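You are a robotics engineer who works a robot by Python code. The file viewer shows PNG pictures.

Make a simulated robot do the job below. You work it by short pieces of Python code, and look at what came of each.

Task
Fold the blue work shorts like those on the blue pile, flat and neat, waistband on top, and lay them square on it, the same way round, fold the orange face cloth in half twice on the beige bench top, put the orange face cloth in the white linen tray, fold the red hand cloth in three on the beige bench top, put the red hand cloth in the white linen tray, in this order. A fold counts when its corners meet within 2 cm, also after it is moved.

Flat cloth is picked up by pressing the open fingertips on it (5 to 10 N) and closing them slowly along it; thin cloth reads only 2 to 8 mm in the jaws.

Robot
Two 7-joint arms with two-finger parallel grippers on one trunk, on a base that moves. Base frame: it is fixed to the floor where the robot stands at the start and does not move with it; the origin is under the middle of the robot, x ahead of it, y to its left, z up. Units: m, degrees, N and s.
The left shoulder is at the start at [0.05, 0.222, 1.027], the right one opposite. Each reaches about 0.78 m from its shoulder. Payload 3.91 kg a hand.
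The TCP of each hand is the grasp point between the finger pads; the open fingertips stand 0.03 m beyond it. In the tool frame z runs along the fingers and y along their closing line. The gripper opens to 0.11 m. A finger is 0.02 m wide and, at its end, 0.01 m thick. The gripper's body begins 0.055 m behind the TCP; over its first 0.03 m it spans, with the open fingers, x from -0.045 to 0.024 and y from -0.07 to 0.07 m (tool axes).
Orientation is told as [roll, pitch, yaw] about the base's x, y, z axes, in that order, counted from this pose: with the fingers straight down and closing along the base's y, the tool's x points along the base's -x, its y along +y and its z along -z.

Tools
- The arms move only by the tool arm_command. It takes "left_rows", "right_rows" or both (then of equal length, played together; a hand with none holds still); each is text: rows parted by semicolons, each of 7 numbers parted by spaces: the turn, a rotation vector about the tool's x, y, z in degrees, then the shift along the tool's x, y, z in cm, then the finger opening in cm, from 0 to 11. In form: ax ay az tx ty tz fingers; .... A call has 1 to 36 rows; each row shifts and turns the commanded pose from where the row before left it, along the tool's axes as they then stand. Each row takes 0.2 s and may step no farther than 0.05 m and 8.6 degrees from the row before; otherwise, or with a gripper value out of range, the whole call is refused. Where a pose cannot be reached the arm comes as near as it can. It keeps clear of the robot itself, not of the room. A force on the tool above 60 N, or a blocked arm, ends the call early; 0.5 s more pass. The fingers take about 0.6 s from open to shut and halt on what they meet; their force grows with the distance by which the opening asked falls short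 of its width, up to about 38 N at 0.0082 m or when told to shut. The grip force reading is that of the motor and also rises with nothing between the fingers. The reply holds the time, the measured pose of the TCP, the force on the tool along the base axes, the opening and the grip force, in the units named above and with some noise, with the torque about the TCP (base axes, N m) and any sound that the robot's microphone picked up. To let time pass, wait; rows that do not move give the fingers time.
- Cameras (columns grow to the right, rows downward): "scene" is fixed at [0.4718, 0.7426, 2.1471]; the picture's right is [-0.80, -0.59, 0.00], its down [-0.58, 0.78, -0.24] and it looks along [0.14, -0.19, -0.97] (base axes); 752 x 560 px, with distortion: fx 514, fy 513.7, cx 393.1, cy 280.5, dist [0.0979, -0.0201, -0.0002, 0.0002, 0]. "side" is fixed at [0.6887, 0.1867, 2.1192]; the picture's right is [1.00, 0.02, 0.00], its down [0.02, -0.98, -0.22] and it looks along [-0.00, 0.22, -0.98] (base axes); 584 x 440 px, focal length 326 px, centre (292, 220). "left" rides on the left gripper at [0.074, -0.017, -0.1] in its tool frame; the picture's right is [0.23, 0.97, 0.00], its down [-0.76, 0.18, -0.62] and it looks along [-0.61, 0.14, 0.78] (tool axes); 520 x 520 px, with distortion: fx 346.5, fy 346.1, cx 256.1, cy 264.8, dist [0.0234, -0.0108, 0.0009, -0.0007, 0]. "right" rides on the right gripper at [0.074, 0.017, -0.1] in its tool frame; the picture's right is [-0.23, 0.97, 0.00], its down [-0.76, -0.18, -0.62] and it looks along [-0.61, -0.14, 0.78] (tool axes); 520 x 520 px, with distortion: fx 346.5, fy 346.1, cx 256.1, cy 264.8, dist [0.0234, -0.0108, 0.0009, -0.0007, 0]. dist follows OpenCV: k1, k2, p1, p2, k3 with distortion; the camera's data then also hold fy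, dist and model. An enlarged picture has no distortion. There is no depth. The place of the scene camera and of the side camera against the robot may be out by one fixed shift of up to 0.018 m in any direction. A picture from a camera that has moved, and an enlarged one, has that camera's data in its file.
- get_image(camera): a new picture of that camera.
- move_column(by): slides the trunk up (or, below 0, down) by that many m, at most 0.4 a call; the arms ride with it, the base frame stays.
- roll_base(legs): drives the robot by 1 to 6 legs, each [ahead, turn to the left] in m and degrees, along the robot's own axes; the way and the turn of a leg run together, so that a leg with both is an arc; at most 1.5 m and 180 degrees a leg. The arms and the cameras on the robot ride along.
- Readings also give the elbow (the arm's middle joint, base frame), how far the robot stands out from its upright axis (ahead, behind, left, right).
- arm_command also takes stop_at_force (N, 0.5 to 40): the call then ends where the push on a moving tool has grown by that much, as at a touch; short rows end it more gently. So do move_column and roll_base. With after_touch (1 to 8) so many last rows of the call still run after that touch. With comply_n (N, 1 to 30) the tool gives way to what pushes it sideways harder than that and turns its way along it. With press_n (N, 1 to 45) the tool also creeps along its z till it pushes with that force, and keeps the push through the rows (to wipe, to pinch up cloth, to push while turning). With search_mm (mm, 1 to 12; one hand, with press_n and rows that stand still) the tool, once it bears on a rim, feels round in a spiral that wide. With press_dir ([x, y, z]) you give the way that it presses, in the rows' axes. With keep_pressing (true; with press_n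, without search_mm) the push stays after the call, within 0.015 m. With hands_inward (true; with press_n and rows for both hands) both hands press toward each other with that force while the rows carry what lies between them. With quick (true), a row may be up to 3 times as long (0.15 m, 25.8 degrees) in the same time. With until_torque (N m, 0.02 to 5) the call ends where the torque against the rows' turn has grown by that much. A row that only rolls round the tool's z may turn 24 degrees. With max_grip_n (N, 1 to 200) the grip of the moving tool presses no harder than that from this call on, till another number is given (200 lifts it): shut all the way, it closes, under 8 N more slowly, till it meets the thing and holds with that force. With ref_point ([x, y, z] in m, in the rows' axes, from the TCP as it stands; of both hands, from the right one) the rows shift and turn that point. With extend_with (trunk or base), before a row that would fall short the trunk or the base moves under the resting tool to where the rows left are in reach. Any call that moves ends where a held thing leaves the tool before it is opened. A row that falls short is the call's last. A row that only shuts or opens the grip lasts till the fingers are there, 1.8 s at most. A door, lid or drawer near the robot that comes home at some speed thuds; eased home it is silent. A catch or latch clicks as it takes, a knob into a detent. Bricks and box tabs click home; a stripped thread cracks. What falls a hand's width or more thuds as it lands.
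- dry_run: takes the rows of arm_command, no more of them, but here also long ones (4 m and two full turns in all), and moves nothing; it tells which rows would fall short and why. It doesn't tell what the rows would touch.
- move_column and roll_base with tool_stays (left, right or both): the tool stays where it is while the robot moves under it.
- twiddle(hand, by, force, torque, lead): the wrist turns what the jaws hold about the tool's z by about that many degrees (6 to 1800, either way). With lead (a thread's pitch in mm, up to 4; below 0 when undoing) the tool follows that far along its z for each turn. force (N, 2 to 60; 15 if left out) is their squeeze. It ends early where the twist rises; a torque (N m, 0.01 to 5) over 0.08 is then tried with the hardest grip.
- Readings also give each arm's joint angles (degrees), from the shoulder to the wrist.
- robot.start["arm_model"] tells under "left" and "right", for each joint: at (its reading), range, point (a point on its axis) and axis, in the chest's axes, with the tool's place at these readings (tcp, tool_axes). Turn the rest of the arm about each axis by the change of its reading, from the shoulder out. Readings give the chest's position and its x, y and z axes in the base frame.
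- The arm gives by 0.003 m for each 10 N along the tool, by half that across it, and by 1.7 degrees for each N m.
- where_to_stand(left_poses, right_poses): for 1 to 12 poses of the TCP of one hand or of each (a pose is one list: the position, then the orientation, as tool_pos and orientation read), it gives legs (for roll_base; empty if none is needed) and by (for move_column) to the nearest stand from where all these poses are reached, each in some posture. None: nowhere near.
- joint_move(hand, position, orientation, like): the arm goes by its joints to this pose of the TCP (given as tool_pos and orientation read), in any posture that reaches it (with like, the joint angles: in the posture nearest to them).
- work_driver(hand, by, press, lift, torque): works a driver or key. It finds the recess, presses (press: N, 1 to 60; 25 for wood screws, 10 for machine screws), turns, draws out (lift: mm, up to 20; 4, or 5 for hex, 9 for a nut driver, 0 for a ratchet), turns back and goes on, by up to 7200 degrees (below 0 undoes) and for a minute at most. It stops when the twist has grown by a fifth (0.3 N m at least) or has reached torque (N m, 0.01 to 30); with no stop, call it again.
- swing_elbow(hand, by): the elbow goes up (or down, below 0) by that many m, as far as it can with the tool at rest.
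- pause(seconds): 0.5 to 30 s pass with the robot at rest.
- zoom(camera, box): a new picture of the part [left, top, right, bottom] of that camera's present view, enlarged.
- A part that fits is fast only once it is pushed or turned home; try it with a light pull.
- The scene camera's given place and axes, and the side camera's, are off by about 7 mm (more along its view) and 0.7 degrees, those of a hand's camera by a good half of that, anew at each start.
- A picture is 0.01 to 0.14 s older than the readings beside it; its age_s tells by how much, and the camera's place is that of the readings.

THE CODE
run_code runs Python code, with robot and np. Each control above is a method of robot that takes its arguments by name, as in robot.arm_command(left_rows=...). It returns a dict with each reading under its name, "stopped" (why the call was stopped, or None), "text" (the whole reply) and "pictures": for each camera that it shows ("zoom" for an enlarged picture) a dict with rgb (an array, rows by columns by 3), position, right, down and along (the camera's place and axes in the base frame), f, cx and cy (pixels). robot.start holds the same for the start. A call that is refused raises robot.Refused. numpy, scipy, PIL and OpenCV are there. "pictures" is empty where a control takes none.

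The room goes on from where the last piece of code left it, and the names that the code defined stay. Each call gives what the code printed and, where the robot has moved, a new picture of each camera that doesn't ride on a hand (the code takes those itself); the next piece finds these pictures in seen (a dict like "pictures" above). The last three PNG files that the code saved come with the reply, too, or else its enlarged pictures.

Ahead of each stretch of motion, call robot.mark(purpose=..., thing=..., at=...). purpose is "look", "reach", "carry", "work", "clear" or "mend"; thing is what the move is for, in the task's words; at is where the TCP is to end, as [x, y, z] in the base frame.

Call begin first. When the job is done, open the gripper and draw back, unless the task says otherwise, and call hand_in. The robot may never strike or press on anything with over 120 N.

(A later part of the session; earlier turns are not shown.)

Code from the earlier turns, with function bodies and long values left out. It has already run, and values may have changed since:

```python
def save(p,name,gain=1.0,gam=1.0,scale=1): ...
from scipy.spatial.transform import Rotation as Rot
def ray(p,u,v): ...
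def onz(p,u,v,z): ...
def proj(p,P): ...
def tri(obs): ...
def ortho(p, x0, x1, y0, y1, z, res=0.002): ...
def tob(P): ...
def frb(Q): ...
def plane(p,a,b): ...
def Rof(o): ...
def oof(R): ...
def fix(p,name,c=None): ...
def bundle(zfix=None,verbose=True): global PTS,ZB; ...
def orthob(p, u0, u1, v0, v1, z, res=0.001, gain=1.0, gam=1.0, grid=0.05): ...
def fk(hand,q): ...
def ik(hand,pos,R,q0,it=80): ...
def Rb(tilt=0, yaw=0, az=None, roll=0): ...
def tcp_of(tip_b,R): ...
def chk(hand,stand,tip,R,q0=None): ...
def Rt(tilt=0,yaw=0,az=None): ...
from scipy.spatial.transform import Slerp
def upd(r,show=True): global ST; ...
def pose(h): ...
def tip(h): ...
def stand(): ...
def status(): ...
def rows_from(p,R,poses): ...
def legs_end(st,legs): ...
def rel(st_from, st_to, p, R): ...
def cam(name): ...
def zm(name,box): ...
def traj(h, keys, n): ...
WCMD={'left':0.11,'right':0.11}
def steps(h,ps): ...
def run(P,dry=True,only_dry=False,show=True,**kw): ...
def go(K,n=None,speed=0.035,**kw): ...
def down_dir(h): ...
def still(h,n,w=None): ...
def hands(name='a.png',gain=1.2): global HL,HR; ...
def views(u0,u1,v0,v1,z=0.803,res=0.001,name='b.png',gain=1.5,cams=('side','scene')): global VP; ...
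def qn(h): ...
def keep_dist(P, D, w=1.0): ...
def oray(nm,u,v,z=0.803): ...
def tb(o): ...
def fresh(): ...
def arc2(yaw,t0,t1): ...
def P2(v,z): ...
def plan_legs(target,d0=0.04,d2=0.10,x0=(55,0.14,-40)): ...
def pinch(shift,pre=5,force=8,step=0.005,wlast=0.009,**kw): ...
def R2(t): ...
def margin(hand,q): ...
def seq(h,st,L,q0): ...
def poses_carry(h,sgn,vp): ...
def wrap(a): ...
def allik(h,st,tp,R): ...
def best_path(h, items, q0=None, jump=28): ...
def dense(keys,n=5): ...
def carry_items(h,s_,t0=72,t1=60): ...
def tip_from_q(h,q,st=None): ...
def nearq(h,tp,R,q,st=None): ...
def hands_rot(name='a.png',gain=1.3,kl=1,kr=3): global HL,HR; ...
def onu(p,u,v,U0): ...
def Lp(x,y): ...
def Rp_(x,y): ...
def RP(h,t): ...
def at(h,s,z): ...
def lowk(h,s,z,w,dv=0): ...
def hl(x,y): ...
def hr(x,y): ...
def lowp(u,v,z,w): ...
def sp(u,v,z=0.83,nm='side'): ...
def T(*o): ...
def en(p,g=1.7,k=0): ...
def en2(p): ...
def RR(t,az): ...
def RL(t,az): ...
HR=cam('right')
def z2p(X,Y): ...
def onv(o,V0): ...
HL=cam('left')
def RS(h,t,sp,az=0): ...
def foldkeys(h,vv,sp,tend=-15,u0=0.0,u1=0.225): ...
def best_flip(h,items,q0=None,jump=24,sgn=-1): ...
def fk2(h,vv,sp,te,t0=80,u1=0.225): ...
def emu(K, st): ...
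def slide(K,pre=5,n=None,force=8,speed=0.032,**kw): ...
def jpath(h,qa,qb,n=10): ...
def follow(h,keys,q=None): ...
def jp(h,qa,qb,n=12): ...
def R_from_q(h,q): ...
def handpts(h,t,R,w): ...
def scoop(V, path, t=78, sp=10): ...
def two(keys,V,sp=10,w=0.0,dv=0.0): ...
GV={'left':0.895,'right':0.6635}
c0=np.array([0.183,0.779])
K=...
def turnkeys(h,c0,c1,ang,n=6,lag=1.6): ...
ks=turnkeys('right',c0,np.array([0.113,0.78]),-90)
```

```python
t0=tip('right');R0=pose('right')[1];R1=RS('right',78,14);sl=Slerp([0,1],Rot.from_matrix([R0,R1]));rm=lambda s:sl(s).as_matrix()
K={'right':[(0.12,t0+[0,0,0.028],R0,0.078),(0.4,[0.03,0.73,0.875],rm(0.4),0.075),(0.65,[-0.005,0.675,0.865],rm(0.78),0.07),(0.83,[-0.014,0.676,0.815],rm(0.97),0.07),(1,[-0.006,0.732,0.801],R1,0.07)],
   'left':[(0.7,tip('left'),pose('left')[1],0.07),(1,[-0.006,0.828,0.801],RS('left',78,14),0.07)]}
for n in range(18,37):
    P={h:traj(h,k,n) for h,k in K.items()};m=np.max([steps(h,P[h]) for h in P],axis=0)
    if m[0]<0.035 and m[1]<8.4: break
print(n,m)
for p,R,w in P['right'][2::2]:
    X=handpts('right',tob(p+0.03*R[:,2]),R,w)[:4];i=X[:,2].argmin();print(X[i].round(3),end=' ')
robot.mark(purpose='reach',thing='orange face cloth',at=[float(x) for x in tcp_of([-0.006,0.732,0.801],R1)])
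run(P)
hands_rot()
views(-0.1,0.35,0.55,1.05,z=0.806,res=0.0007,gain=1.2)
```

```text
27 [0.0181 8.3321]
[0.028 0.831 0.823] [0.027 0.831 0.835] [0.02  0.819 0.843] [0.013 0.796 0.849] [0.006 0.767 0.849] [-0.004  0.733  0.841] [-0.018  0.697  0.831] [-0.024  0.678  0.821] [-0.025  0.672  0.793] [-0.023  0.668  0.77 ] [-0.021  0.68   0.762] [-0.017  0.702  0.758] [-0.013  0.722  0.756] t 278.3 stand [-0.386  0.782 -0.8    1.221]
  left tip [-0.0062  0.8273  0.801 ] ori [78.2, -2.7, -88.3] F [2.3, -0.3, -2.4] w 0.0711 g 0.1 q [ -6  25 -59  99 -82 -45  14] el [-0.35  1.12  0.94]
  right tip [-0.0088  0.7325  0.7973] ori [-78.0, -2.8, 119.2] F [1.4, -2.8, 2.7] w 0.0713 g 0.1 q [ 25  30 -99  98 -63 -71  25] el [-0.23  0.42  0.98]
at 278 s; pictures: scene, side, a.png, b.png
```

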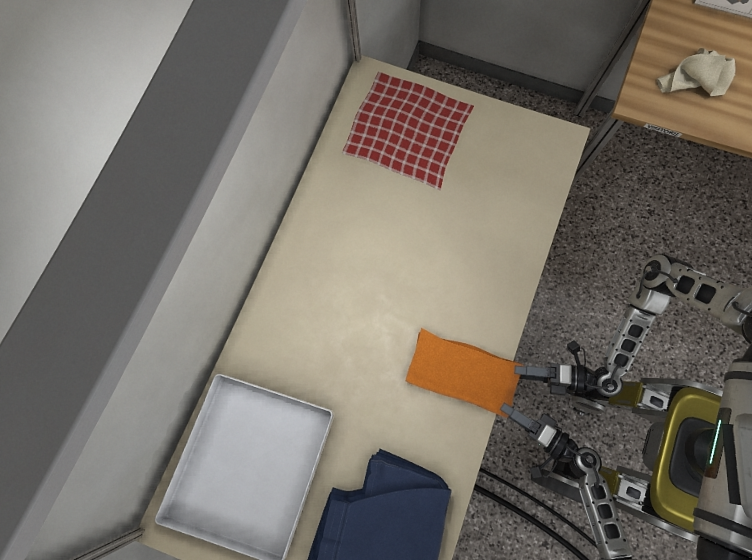

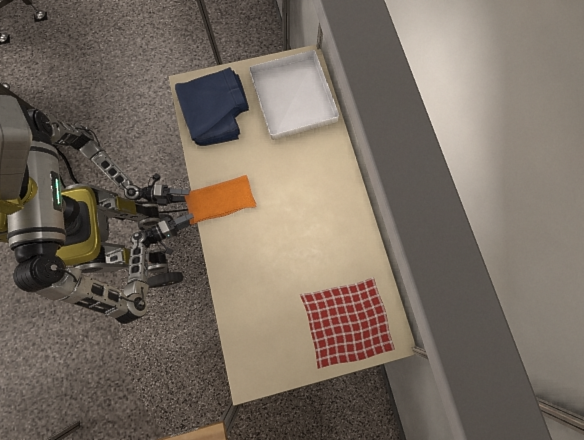

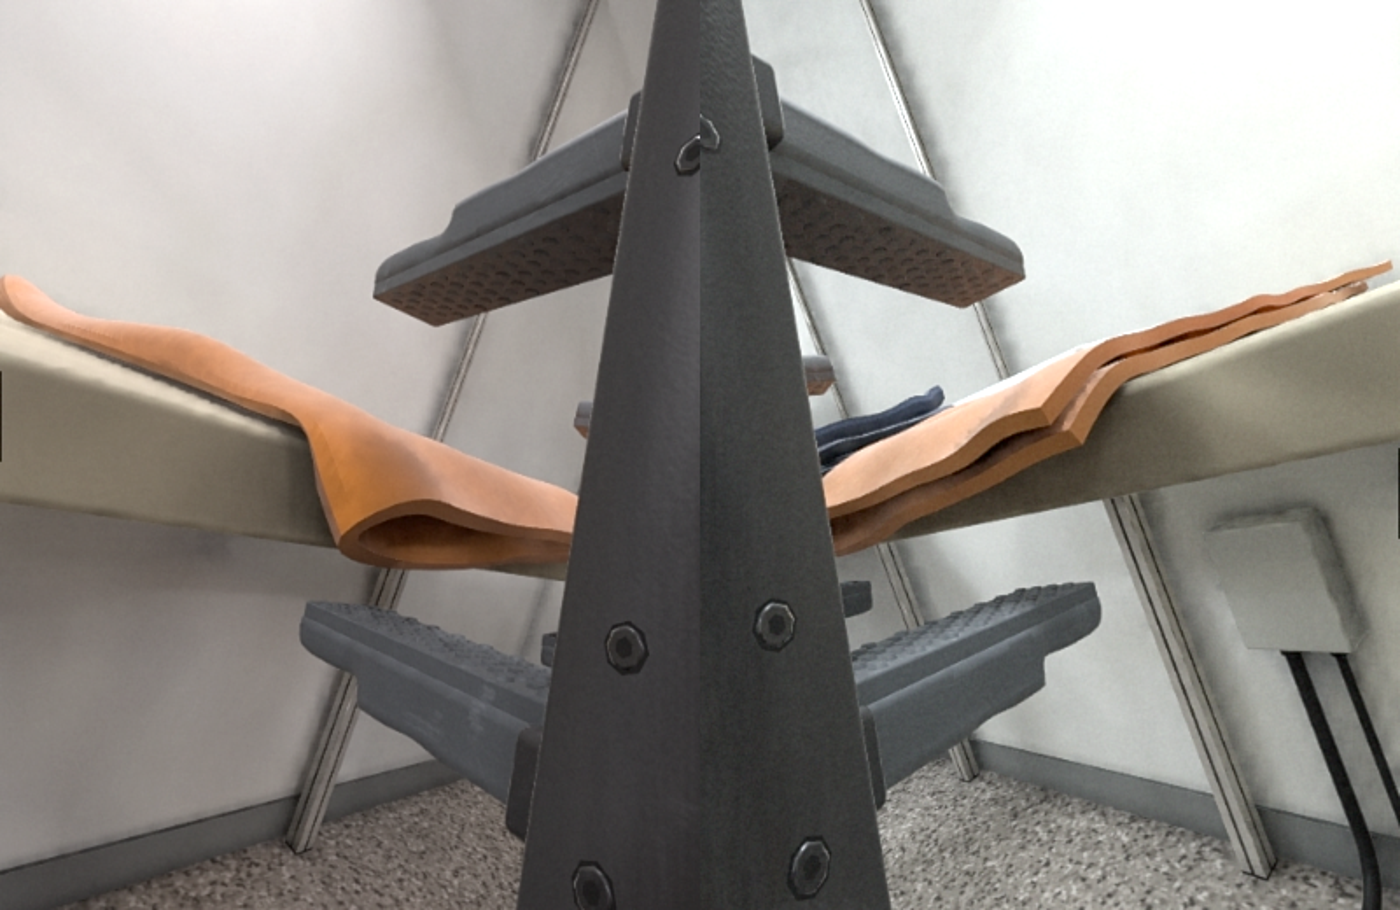

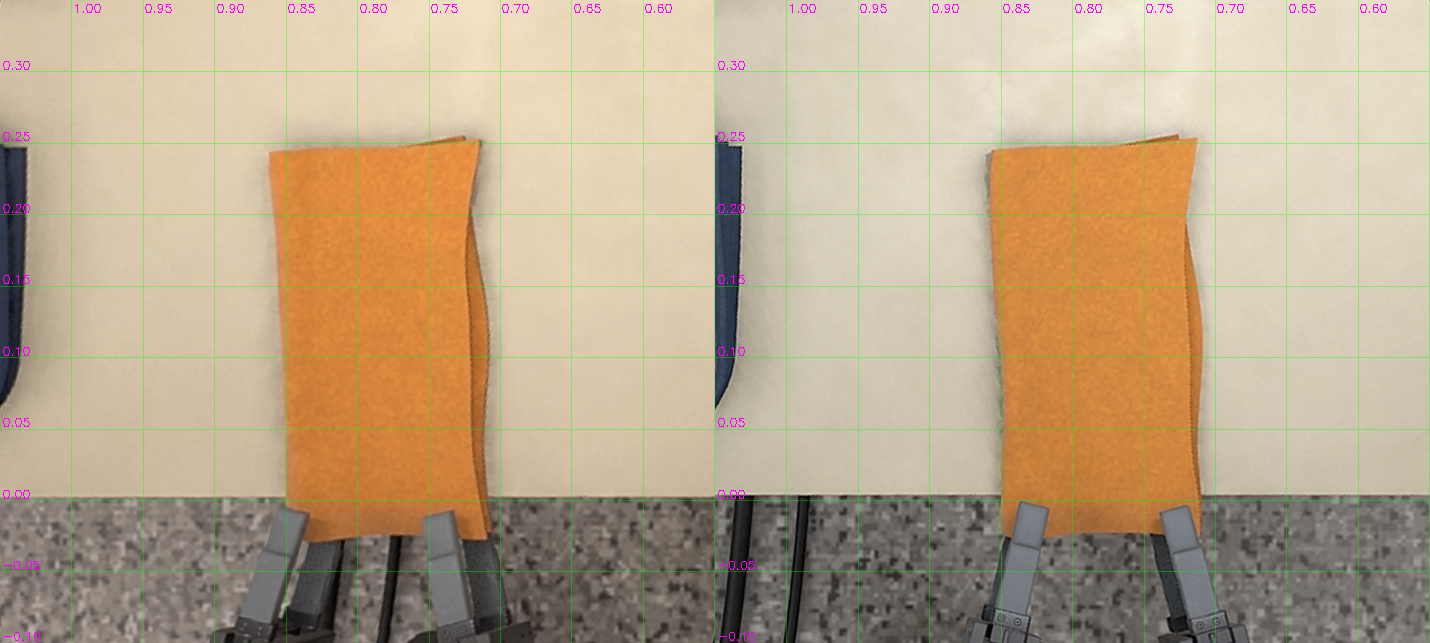

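```python
scoop({'left':0.828,'right':0.732},[(-0.006,0.771,0.062),(-0.004,0.778,0.054),(-0.004,0.786,0.044),(-0.006,0.794,0.033),(-0.007,0.800,0.023),(-0.007,0.801,0.015)],sp=14)
hands_rot()
GV={'left':0.828,'right':0.732}
def two2(keys,GV,sp,du,dv,w=0.0):
    return {h:[(k[0],[k[1]+du[h]*k[0],GV[h]+dv*k[0],k[2]],RS(h,k[3],sp),k[4] if len(k)>4 else w) for k in keys] for h in GV}
K=two2([(0.16,0.010,0.842,66),(0.38,0.052,0.886,42),(0.6,0.108,0.908,20),(0.8,0.163,0.892,9),(1,0.200,0.85,6)],GV,14,{'left':-0.003,'right':0.004},0.011)
run({h:traj(h,k,18) for h,k in K.items()},only_dry=True)
```

```text
t 280.6 stand [-0.385  0.782 -0.8    1.221]
  left tip [-0.0053  0.8281  0.8083] ori [78.4, -2.9, -88.8] F [2.8, -0.4, -0.9] w 0.006 g 24.6 q [ -6  26 -59 100 -81 -45  13] el [-0.35  1.12  0.95]
  right tip [-0.0057  0.7324  0.8083] ori [-78.3, -3.0, 119.1] F [0.5, 1.2, 1.8] w 0.0048 g 37.8 q [ 25  31 -99 100 -63 -71  23] el [-0.23  0.42  0.98]
DRY: every row is in reach {'left': array([0.024, 7.339]), 'right': array([0.024, 7.339])}
at 281 s; pictures: scene, side, a.png
```

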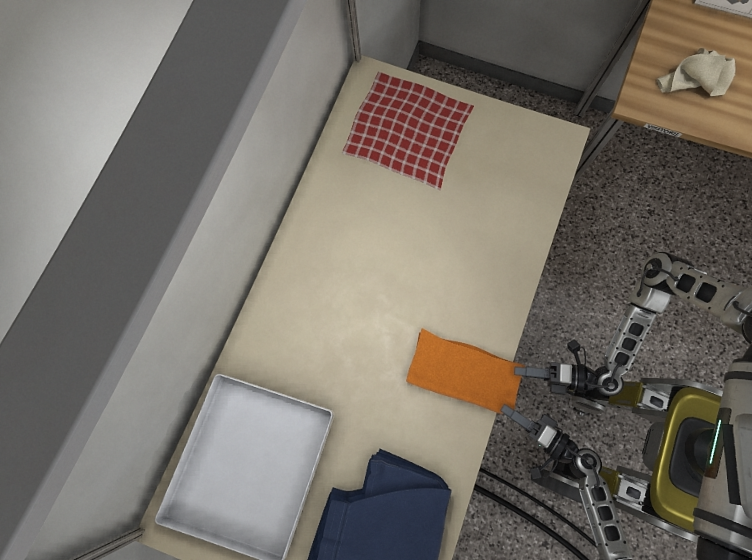

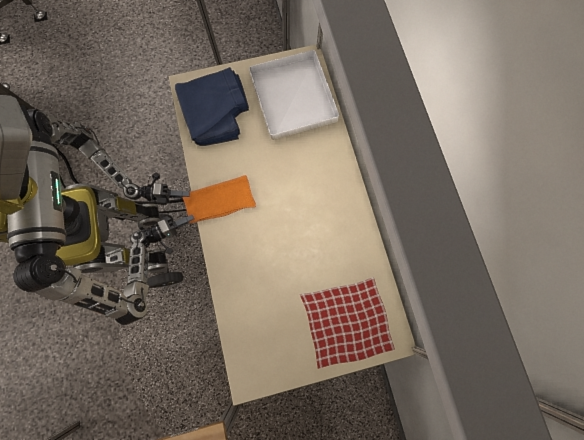

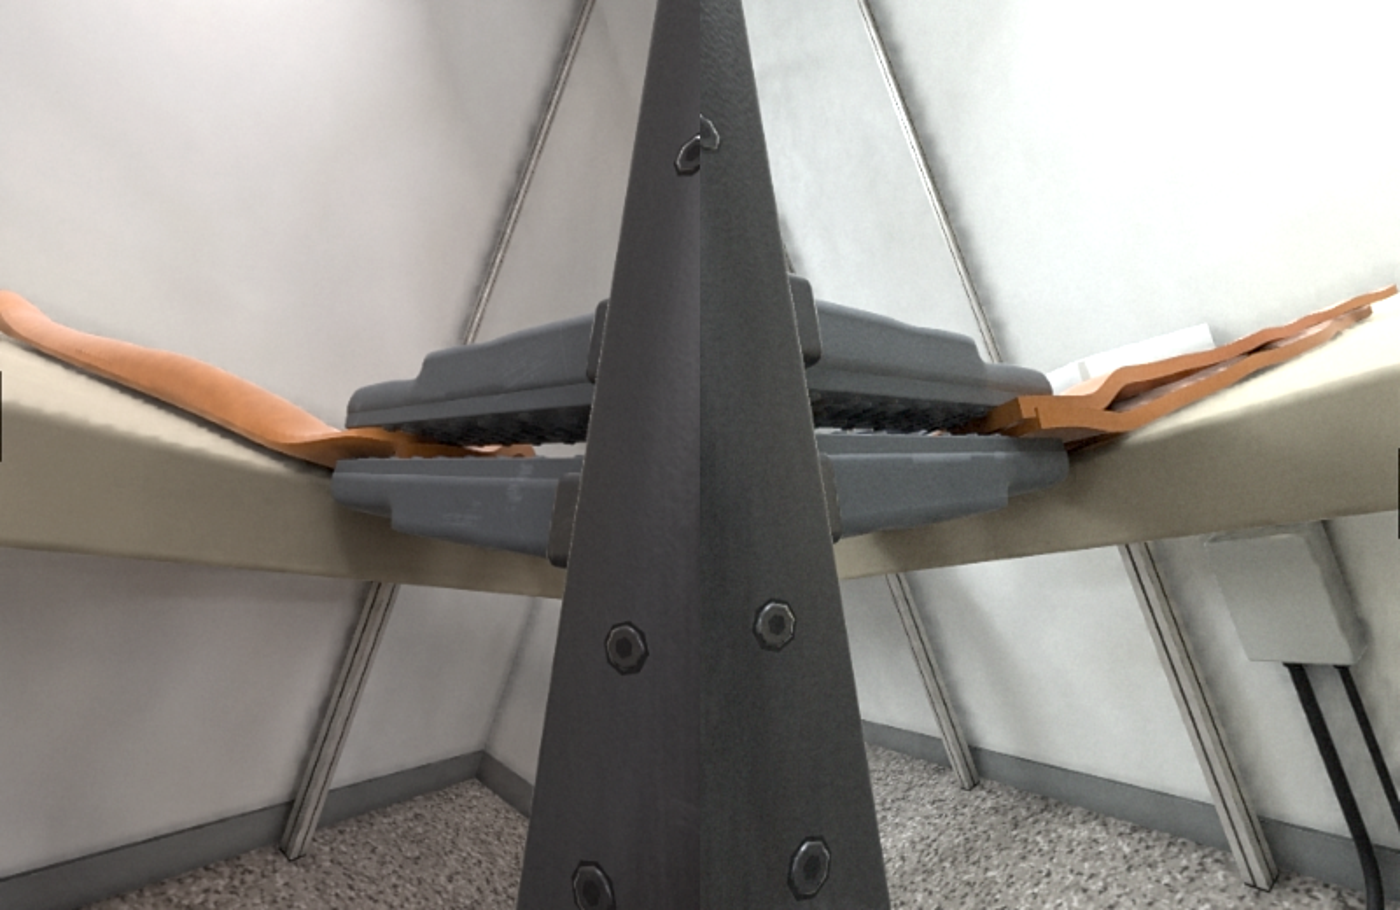

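```python
robot.mark(purpose='work',thing='orange face cloth',at=[float(x) for x in tcp_of([0.222,0.743,0.83],RS('right',8,14))])
go(K,n=18)
hands()
views(-0.05,0.35,0.55,1.05,z=0.806,res=0.0007,gain=1.2)
```

```text
t 285.0 stand [-0.386  0.782 -0.8    1.222]
  left tip [0.1967 0.8401 0.8495] ori [6.3, -13.9, -76.0] F [1.7, -0.5, 1.4] w 0.0057 g 24.2 q [ 52   5 -39  53  43 -84 -64] el [-0.09  1.02  1.05]
  right tip [0.2048 0.7426 0.8506] ori [-6.2, -14.1, 106.7] F [-0.2, -0.3, 0.2] w 0.0046 g 37.7 q [ 66   6 -70  43  71 -70 -59] el [-0.06  0.54  1.11]
at 285 s; pictures: scene, side, a.png, b.png
```

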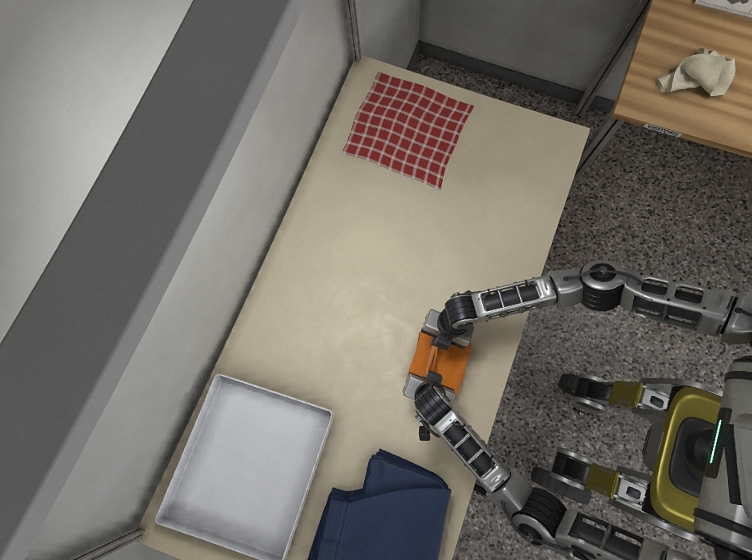

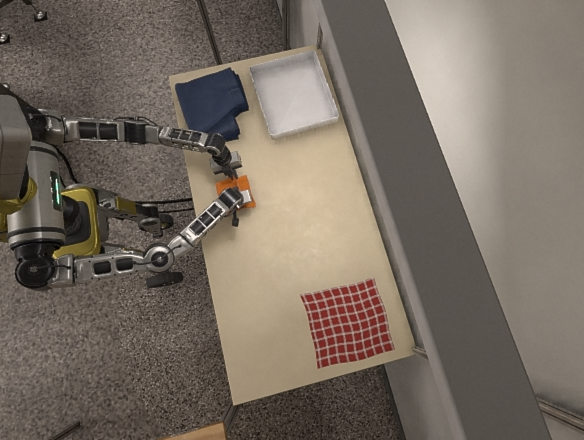

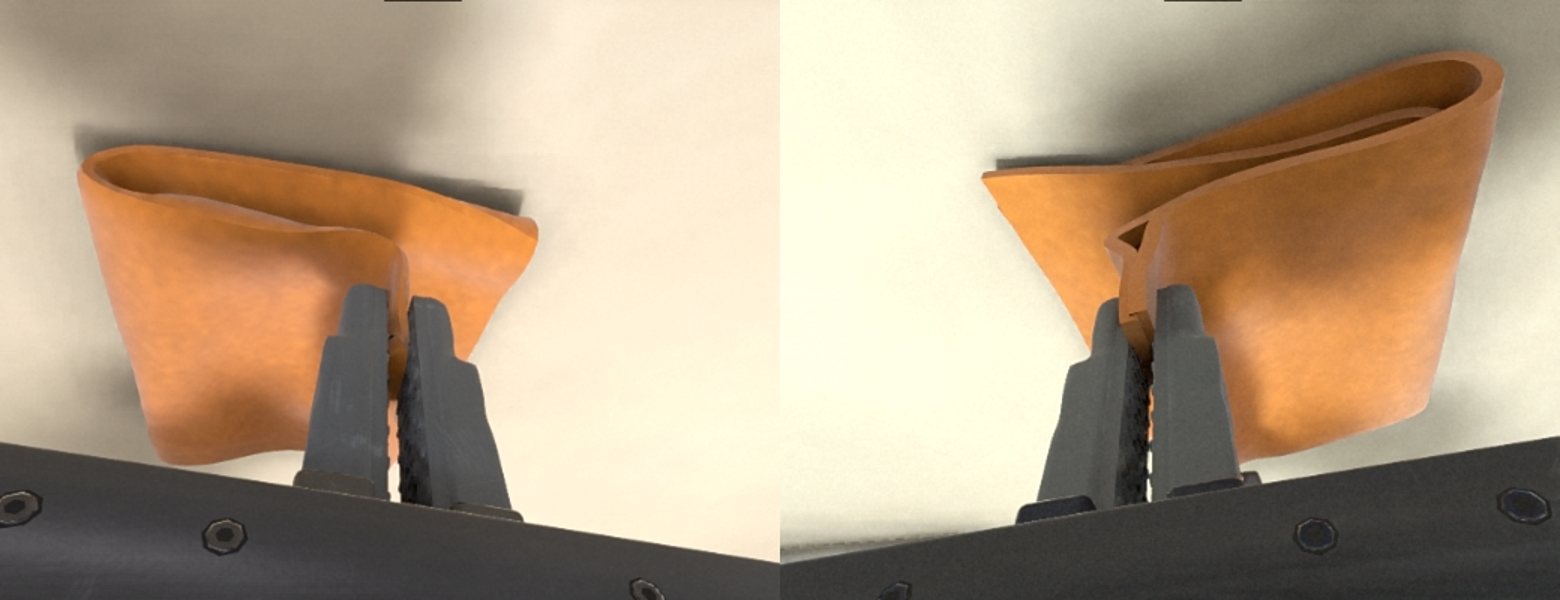

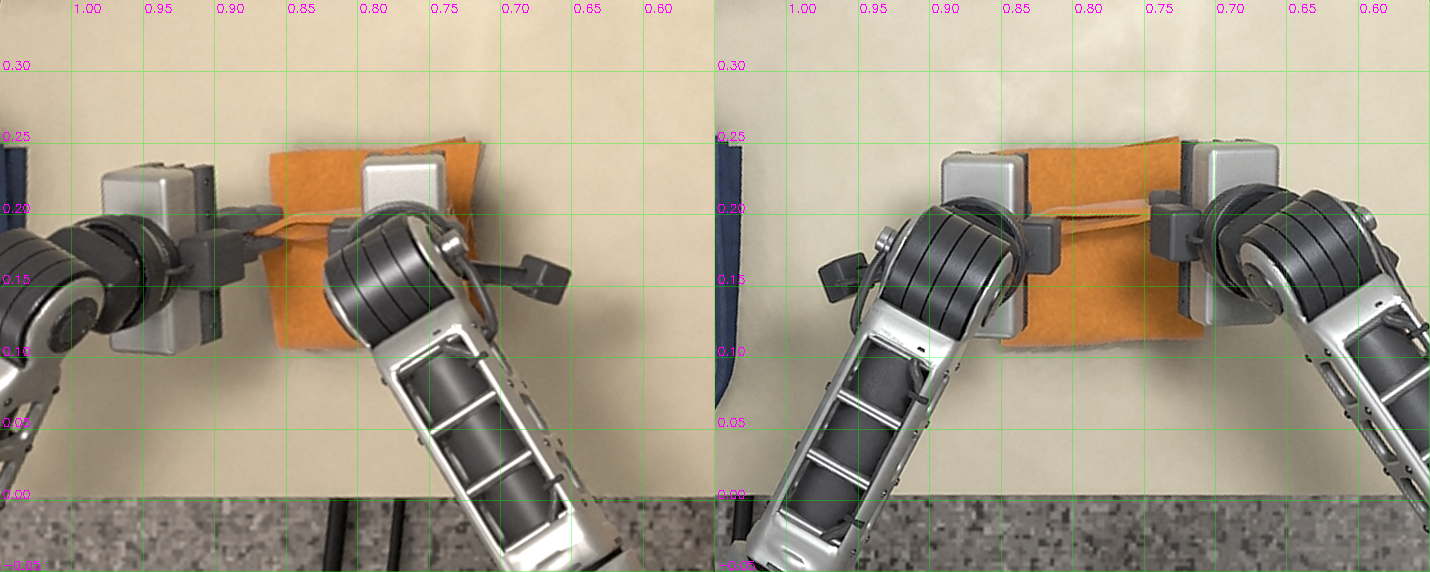

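```python
FL,FR=fix(HL,'left'),fix(HR,'right')
pr=[(1497,75),(1480,98),(1440,116),(1330,143),(1220,184),(1168,208),(1150,240),(1143,315)]
vs=np.linspace(0.710,0.720,len(pr))
X=np.array([onv((FR,*hr(*p)),v_) for p,v_ in zip(pr,vs)]);print(X,np.linalg.norm(np.diff(X,axis=0),axis=1).sum())
print('right far top',onv((FR,*hr(983,178)),0.713),'inner bulge',onv((FR,*hr(1107,243)),0.722))
pl=[(83,170),(110,192),(170,202),(290,232),(350,232),(400,250),(405,300),(398,342)]
vs=np.linspace(0.851,0.860,len(pl))
X=np.array([onv((FL,*hl(*p)),v_) for p,v_ in zip(pl,vs)]);print(X,np.linalg.norm(np.diff(X,axis=0),axis=1).sum())
print('left far',onv((FL,*hl(538,232)),0.858))
```

```text
[[0.1145 0.71   0.8167]
 [0.1195 0.7114 0.8227]
 [0.1283 0.7129 0.8245]
 [0.1532 0.7143 0.8242]
 [0.181  0.7157 0.8308]
 [0.1948 0.7171 0.8349]
 [0.1994 0.7186 0.845 ]
 [0.1999 0.72   0.87  ]] 0.12129680920654116
right far top [0.2525 0.713  0.8086] inner bulge [0.2126 0.722  0.8384]
[[0.1095 0.851  0.8181]
 [0.1187 0.8523 0.8276]
 [0.1338 0.8536 0.8295]
 [0.1653 0.8549 0.8357]
 [0.1814 0.8561 0.8333]
 [0.1949 0.8574 0.8395]
 [0.1944 0.8587 0.8606]
 [0.1912 0.86   0.8762]] 0.12905170056763465
left far [0.2404 0.858  0.8206]
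at 285 s; pictures: none, as the robot has not moved
```

```python
K={'left':[(0.5,[0.209,0.8395,0.846],RS('left',8,14),0),(1,[0.218,0.839,0.834],RS('left',10,14),0)],
   'right':[(0.5,[0.219,0.7425,0.845],RS('right',8,14),0),(1,[0.229,0.742,0.831],RS('right',10,14),0)]}
go(K,n=4)
hands()
views(-0.05,0.35,0.55,1.05,z=0.81,res=0.0007,gain=1.2)
```

```text
t 286.3 stand [-0.386  0.782 -0.8    1.222]
  left tip [0.2183 0.839  0.8337] ori [10.3, -14.1, -77.0] F [0.5, -0.7, 0.7] w 0.0057 g 23.9 q [ 53   4 -39  46  41 -76 -67] el [-0.08  1.01  1.06]
  right tip [0.228  0.742  0.8297] ori [-10.2, -13.4, 107.8] F [-1.4, -2.0, 2.1] w 0.0046 g 38.2 q [ 66   0 -70  31  69 -64 -65] el [-0.06  0.57  1.11]
at 286 s; pictures: scene, side, a.png, b.png
```

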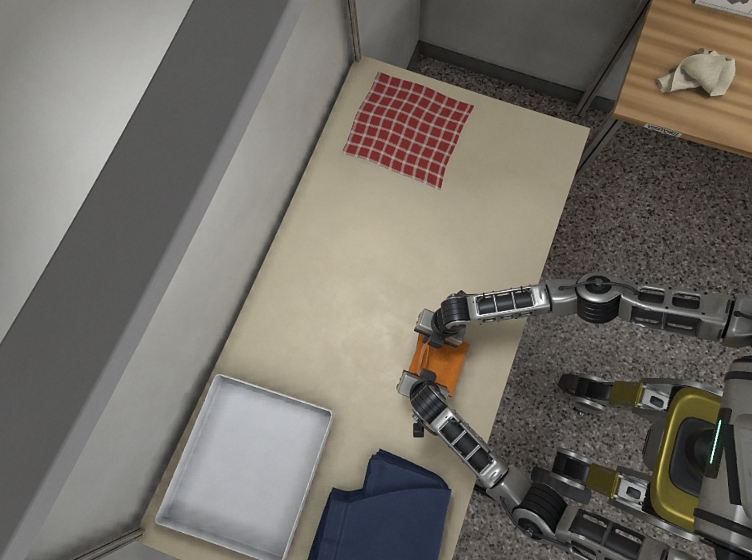

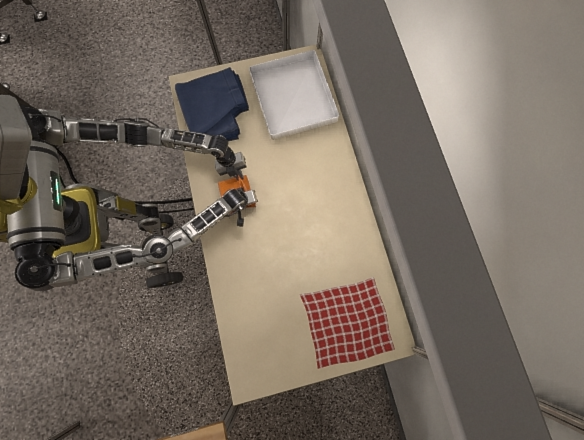

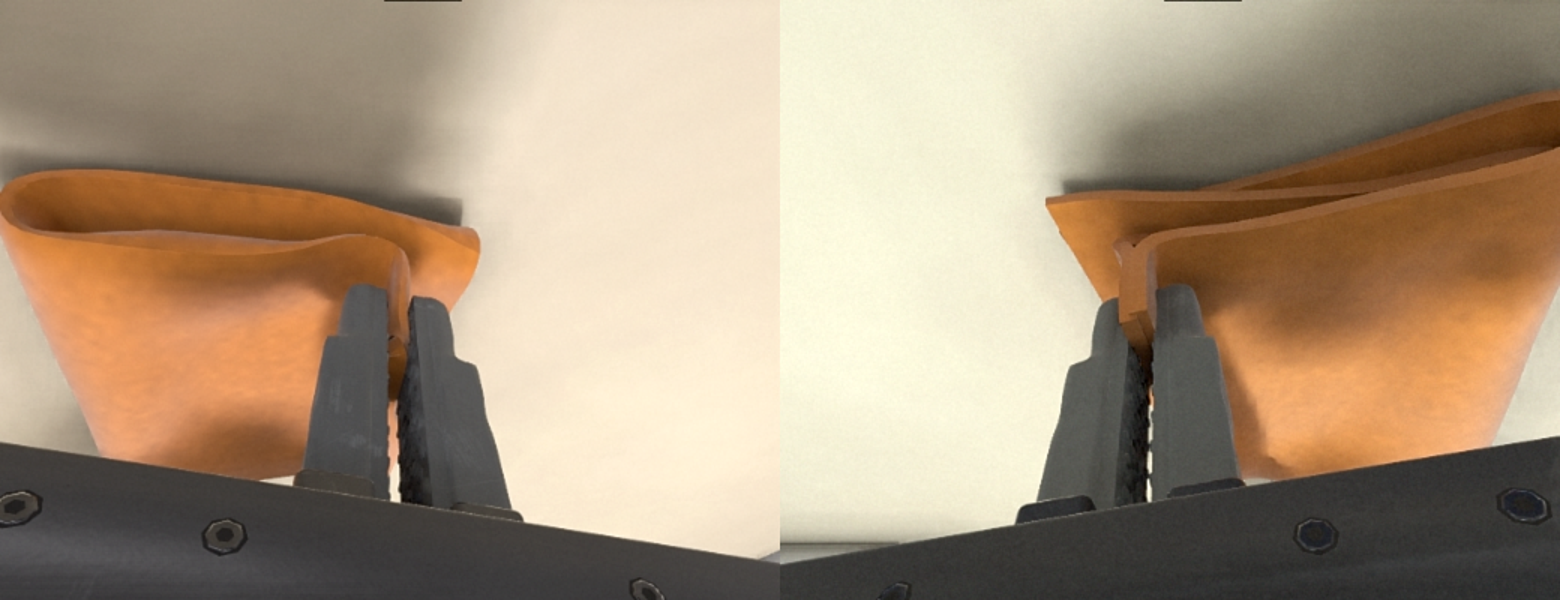

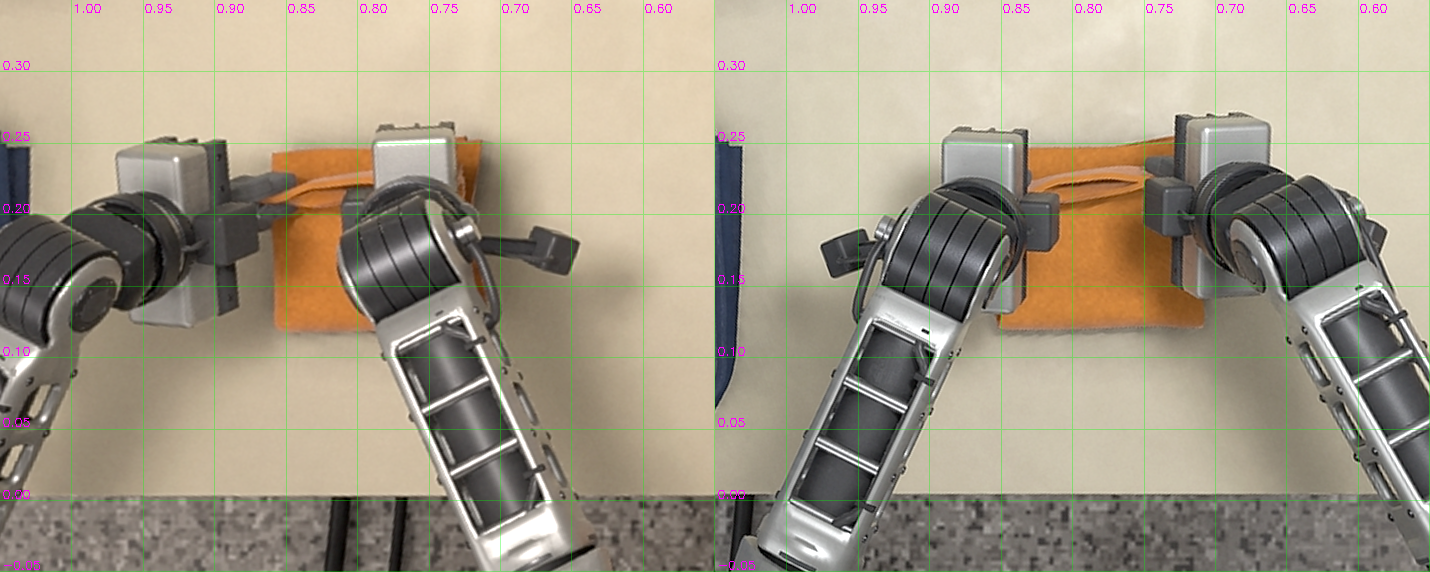

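```python
K={'left':[(0.5,[0.221,0.839,0.838],RS('left',12,14),0.05),(1,[0.216,0.841,0.858],RS('left',12,14),0.08)],
   'right':[(0.5,[0.231,0.742,0.835],RS('right',13,14),0.05),(1,[0.224,0.738,0.858],RS('right',13,14),0.08)]}
robot.mark(purpose='clear',thing='orange face cloth',at=[float(x) for x in tcp_of(K['right'][-1][1],K['right'][-1][2])])
go(K,n=5)
hands()
views(0.05,0.35,0.6,1.0,z=0.812,res=0.0005,gain=1.2)
```

```text
t 287.8 stand [-0.385  0.782 -0.8    1.222]
  left tip [0.2155 0.8406 0.859 ] ori [12.4, -13.3, -77.5] F [1.4, 0.2, -1.5] w 0.0805 g 0.1 q [ 52   6 -40  55  40 -80 -64] el [-0.09  1.02  1.05]
  right tip [0.2241 0.7373 0.8591] ori [-13.3, -13.8, 108.4] F [0.3, -0.2, -1.5] w 0.0798 g 0.1 q [ 65   8 -71  48  66 -66 -57] el [-0.07  0.53  1.1 ]
at 288 s; pictures: scene, side, a.png, b.png
```

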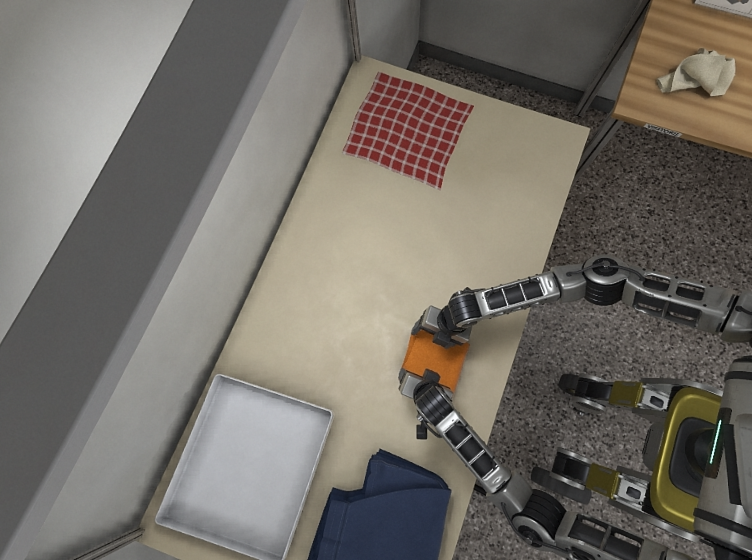

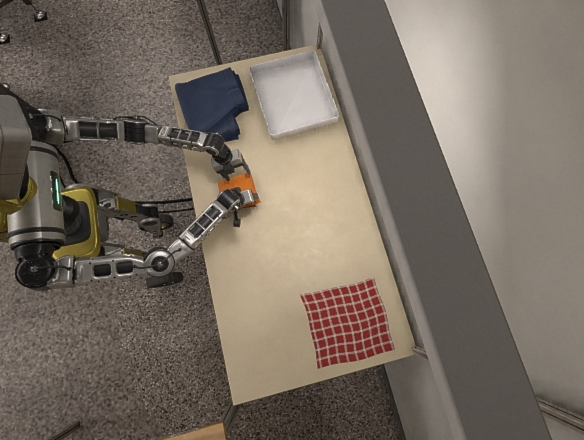

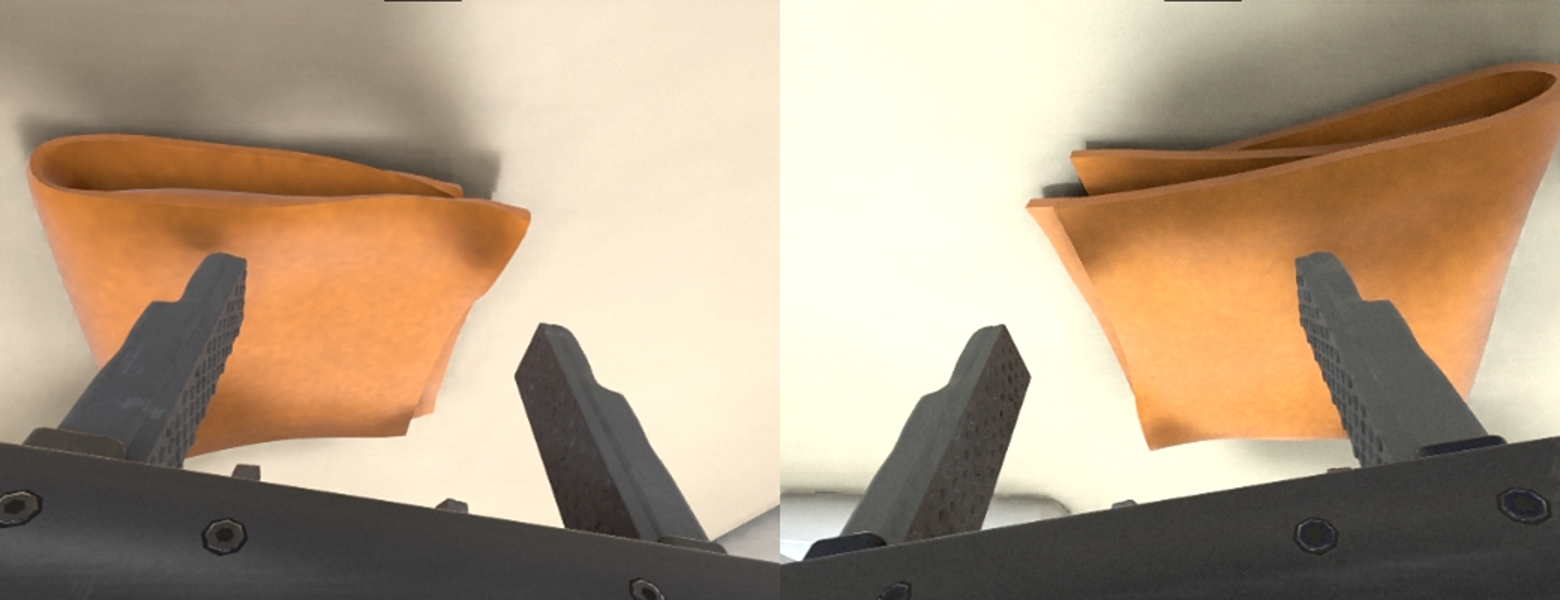

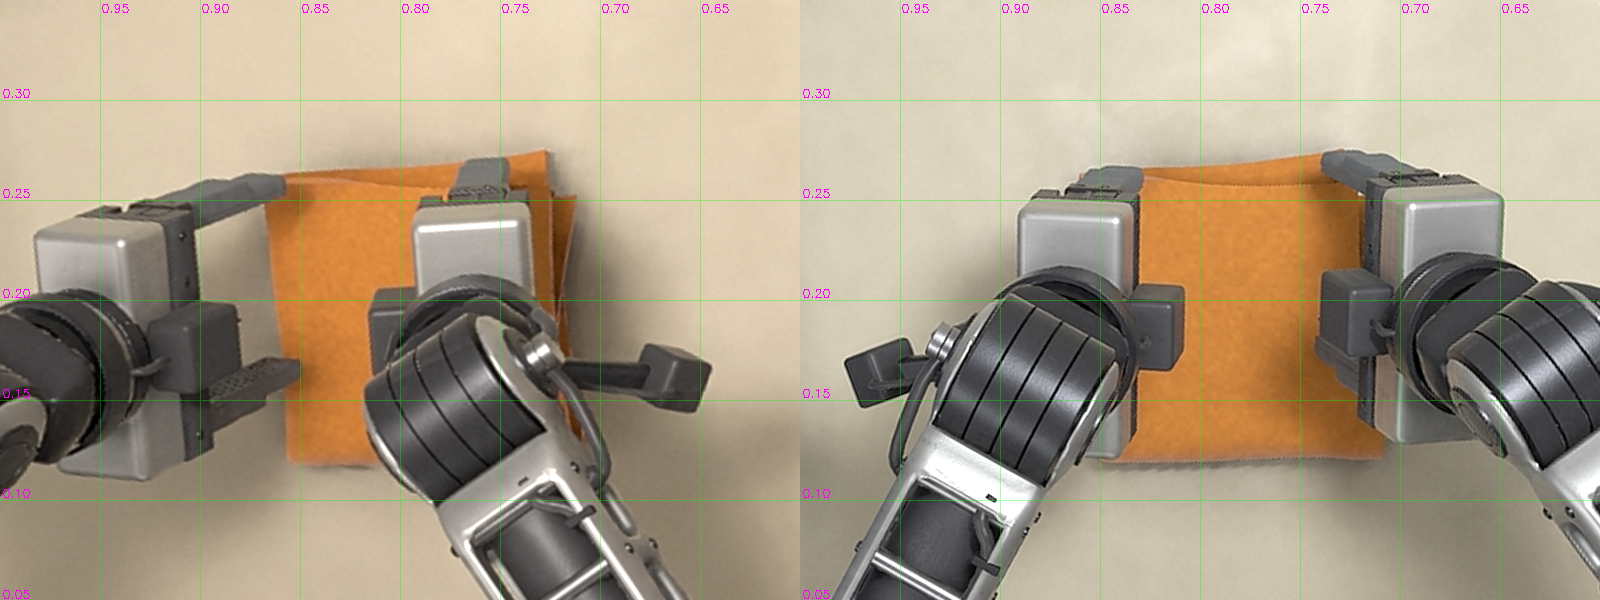

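```python
FL,FR=fix(HL,'left'),fix(HR,'right')
def Lo(x,y): return (FL,*hl(x,y))
def Ro(x,y): return (FR,*hr(x,y))
def oz(o,z): return tob(onz(*o,z)).round(4)
print('3rd R corner',T(Ro(1028,205),Lo(433,412),sp(0.274,0.727,0.812)))
print('4th R corner',T(Ro(1055,208),Lo(406,435)))
print('top L corner',T(Lo(530,212),Ro(1151,449)))
print('2nd R corner',T(Ro(1072,156),sp(0.2525,0.712,0.812)))
print('R loop bottom',oz(Ro(1490,66),0.802),oz(Ro(1400,93),0.802),'L loop bottom',oz(Lo(110,137),0.802),oz(Lo(200,143),0.802))
for v_ in(0.709,0.713,0.717): print(v_,[onv(Ro(*p),v_) for p in[(1555,85),(1490,115),(1400,138),(1300,160),(1200,185)]])
for v_ in(0.851,0.855,0.859): print(v_,[onv(Lo(*p),v_) for p in[(33,165),(90,195),(150,195),(280,205),(400,199)]])
print(tob(FL['position']),tob(FR['position']))
```

```text
3rd R corner (array([0.2739, 0.7264, 0.8114]), [0.0006, 0.0003, 0.0008])
4th R corner (array([0.2579, 0.7208, 0.8226]), [0.0002, 0.0002])
top L corner (array([0.2608, 0.8607, 0.8283]), [0.0004, 0.0004])
2nd R corner (array([0.2525, 0.7125, 0.8091]), [0.0003, 0.0003])
R loop bottom [0.1369 0.7085 0.802 ] [0.1574 0.7117 0.802 ] L loop bottom [0.1364 0.8525 0.802 ] [0.161  0.8544 0.802 ]
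0.709 [array([0.1255, 0.709 , 0.815 ]), array([0.1405, 0.709 , 0.8243]), array([0.1601, 0.709 , 0.829 ]), array([0.1831, 0.709 , 0.833 ]), array([0.2075, 0.709 , 0.8386])]
0.713 [array([0.1226, 0.713 , 0.8072]), array([0.1383, 0.713 , 0.817 ]), array([0.159, 0.713, 0.822]), array([0.1832, 0.713 , 0.8261]), array([0.209 , 0.713 , 0.8321])]
0.717 [array([0.1196, 0.717 , 0.7994]), array([0.1362, 0.717 , 0.8097]), array([0.1579, 0.717 , 0.815 ]), array([0.1834, 0.717 , 0.8193]), array([0.2105, 0.717 , 0.8255])]
0.851 [array([0.1199, 0.851 , 0.8182]), array([0.135 , 0.851 , 0.8288]), array([0.1491, 0.851 , 0.8259]), array([0.184, 0.851, 0.824]), array([0.2228, 0.851 , 0.8136])]
0.855 [array([0.1222, 0.855 , 0.8244]), array([0.1366, 0.855 , 0.8346]), array([0.1501, 0.855 , 0.8319]), array([0.1835, 0.855 , 0.83  ]), array([0.2206, 0.855 , 0.82  ])]
0.859 [array([0.1245, 0.859 , 0.8307]), array([0.1383, 0.859 , 0.8404]), array([0.1512, 0.859 , 0.8378]), array([0.183, 0.859, 0.836]), array([0.2184, 0.859 , 0.8265])]
[0.1731 0.9431 0.9621] [0.1803 0.6355 0.9583]
at 288 s; pictures: none, as the robot has not moved
```

```python
GV={'left':0.828,'right':0.738}
robot.mark(purpose='mend',thing='orange face cloth',at=[float(x) for x in tcp_of([0.137,0.738,0.821],RS('right',2,14))])
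go(two([(0.6,0.155,0.852,4,0.014),(0.85,0.150,0.828,2,0.012),(1,0.150,0.821,2,0.012)],GV,sp=14),n=7)
hands('c.png')
go(two([(1,0.137,0.821,2,0.012)],GV,sp=14),n=4)
hands()
views(0.05,0.35,0.6,1.0,z=0.812,res=0.0005,gain=1.2)
```

```text
t 289.4 stand [-0.386  0.782 -0.8    1.22 ]
  left tip [0.1502 0.8281 0.8213] ori [1.9, -14.3, -75.3] F [1.9, -1.4, 1.8] w 0.0122 g 0.1 q [ 46   6 -40  61  43 -87 -59] el [-0.11  1.02  1.02]
  right tip [0.15   0.7378 0.8205] ori [-2.0, -14.1, 106.0] F [0.7, -1.1, -0.1] w 0.0122 g 0.0 q [ 60  13 -73  58  71 -72 -51] el [-0.08  0.51  1.08]
t 290.5 stand [-0.386  0.782 -0.8    1.22 ]
  left tip [0.1367 0.8279 0.8206] ori [1.9, -14.2, -74.8] F [3.2, -0.5, -0.4] w 0.0122 g 0.1 q [ 43   8 -40  66  42 -88 -57] el [-0.12  1.03  1.01]
  right tip [0.1377 0.7379 0.8209] ori [-2.0, -14.1, 106.0] F [-0.3, 0.2, -0.3] w 0.0122 g 0.0 q [ 60  15 -74  63  70 -72 -48] el [-0.08  0.5   1.08]
at 291 s; pictures: scene, side, c.png, a.png, b.png
```

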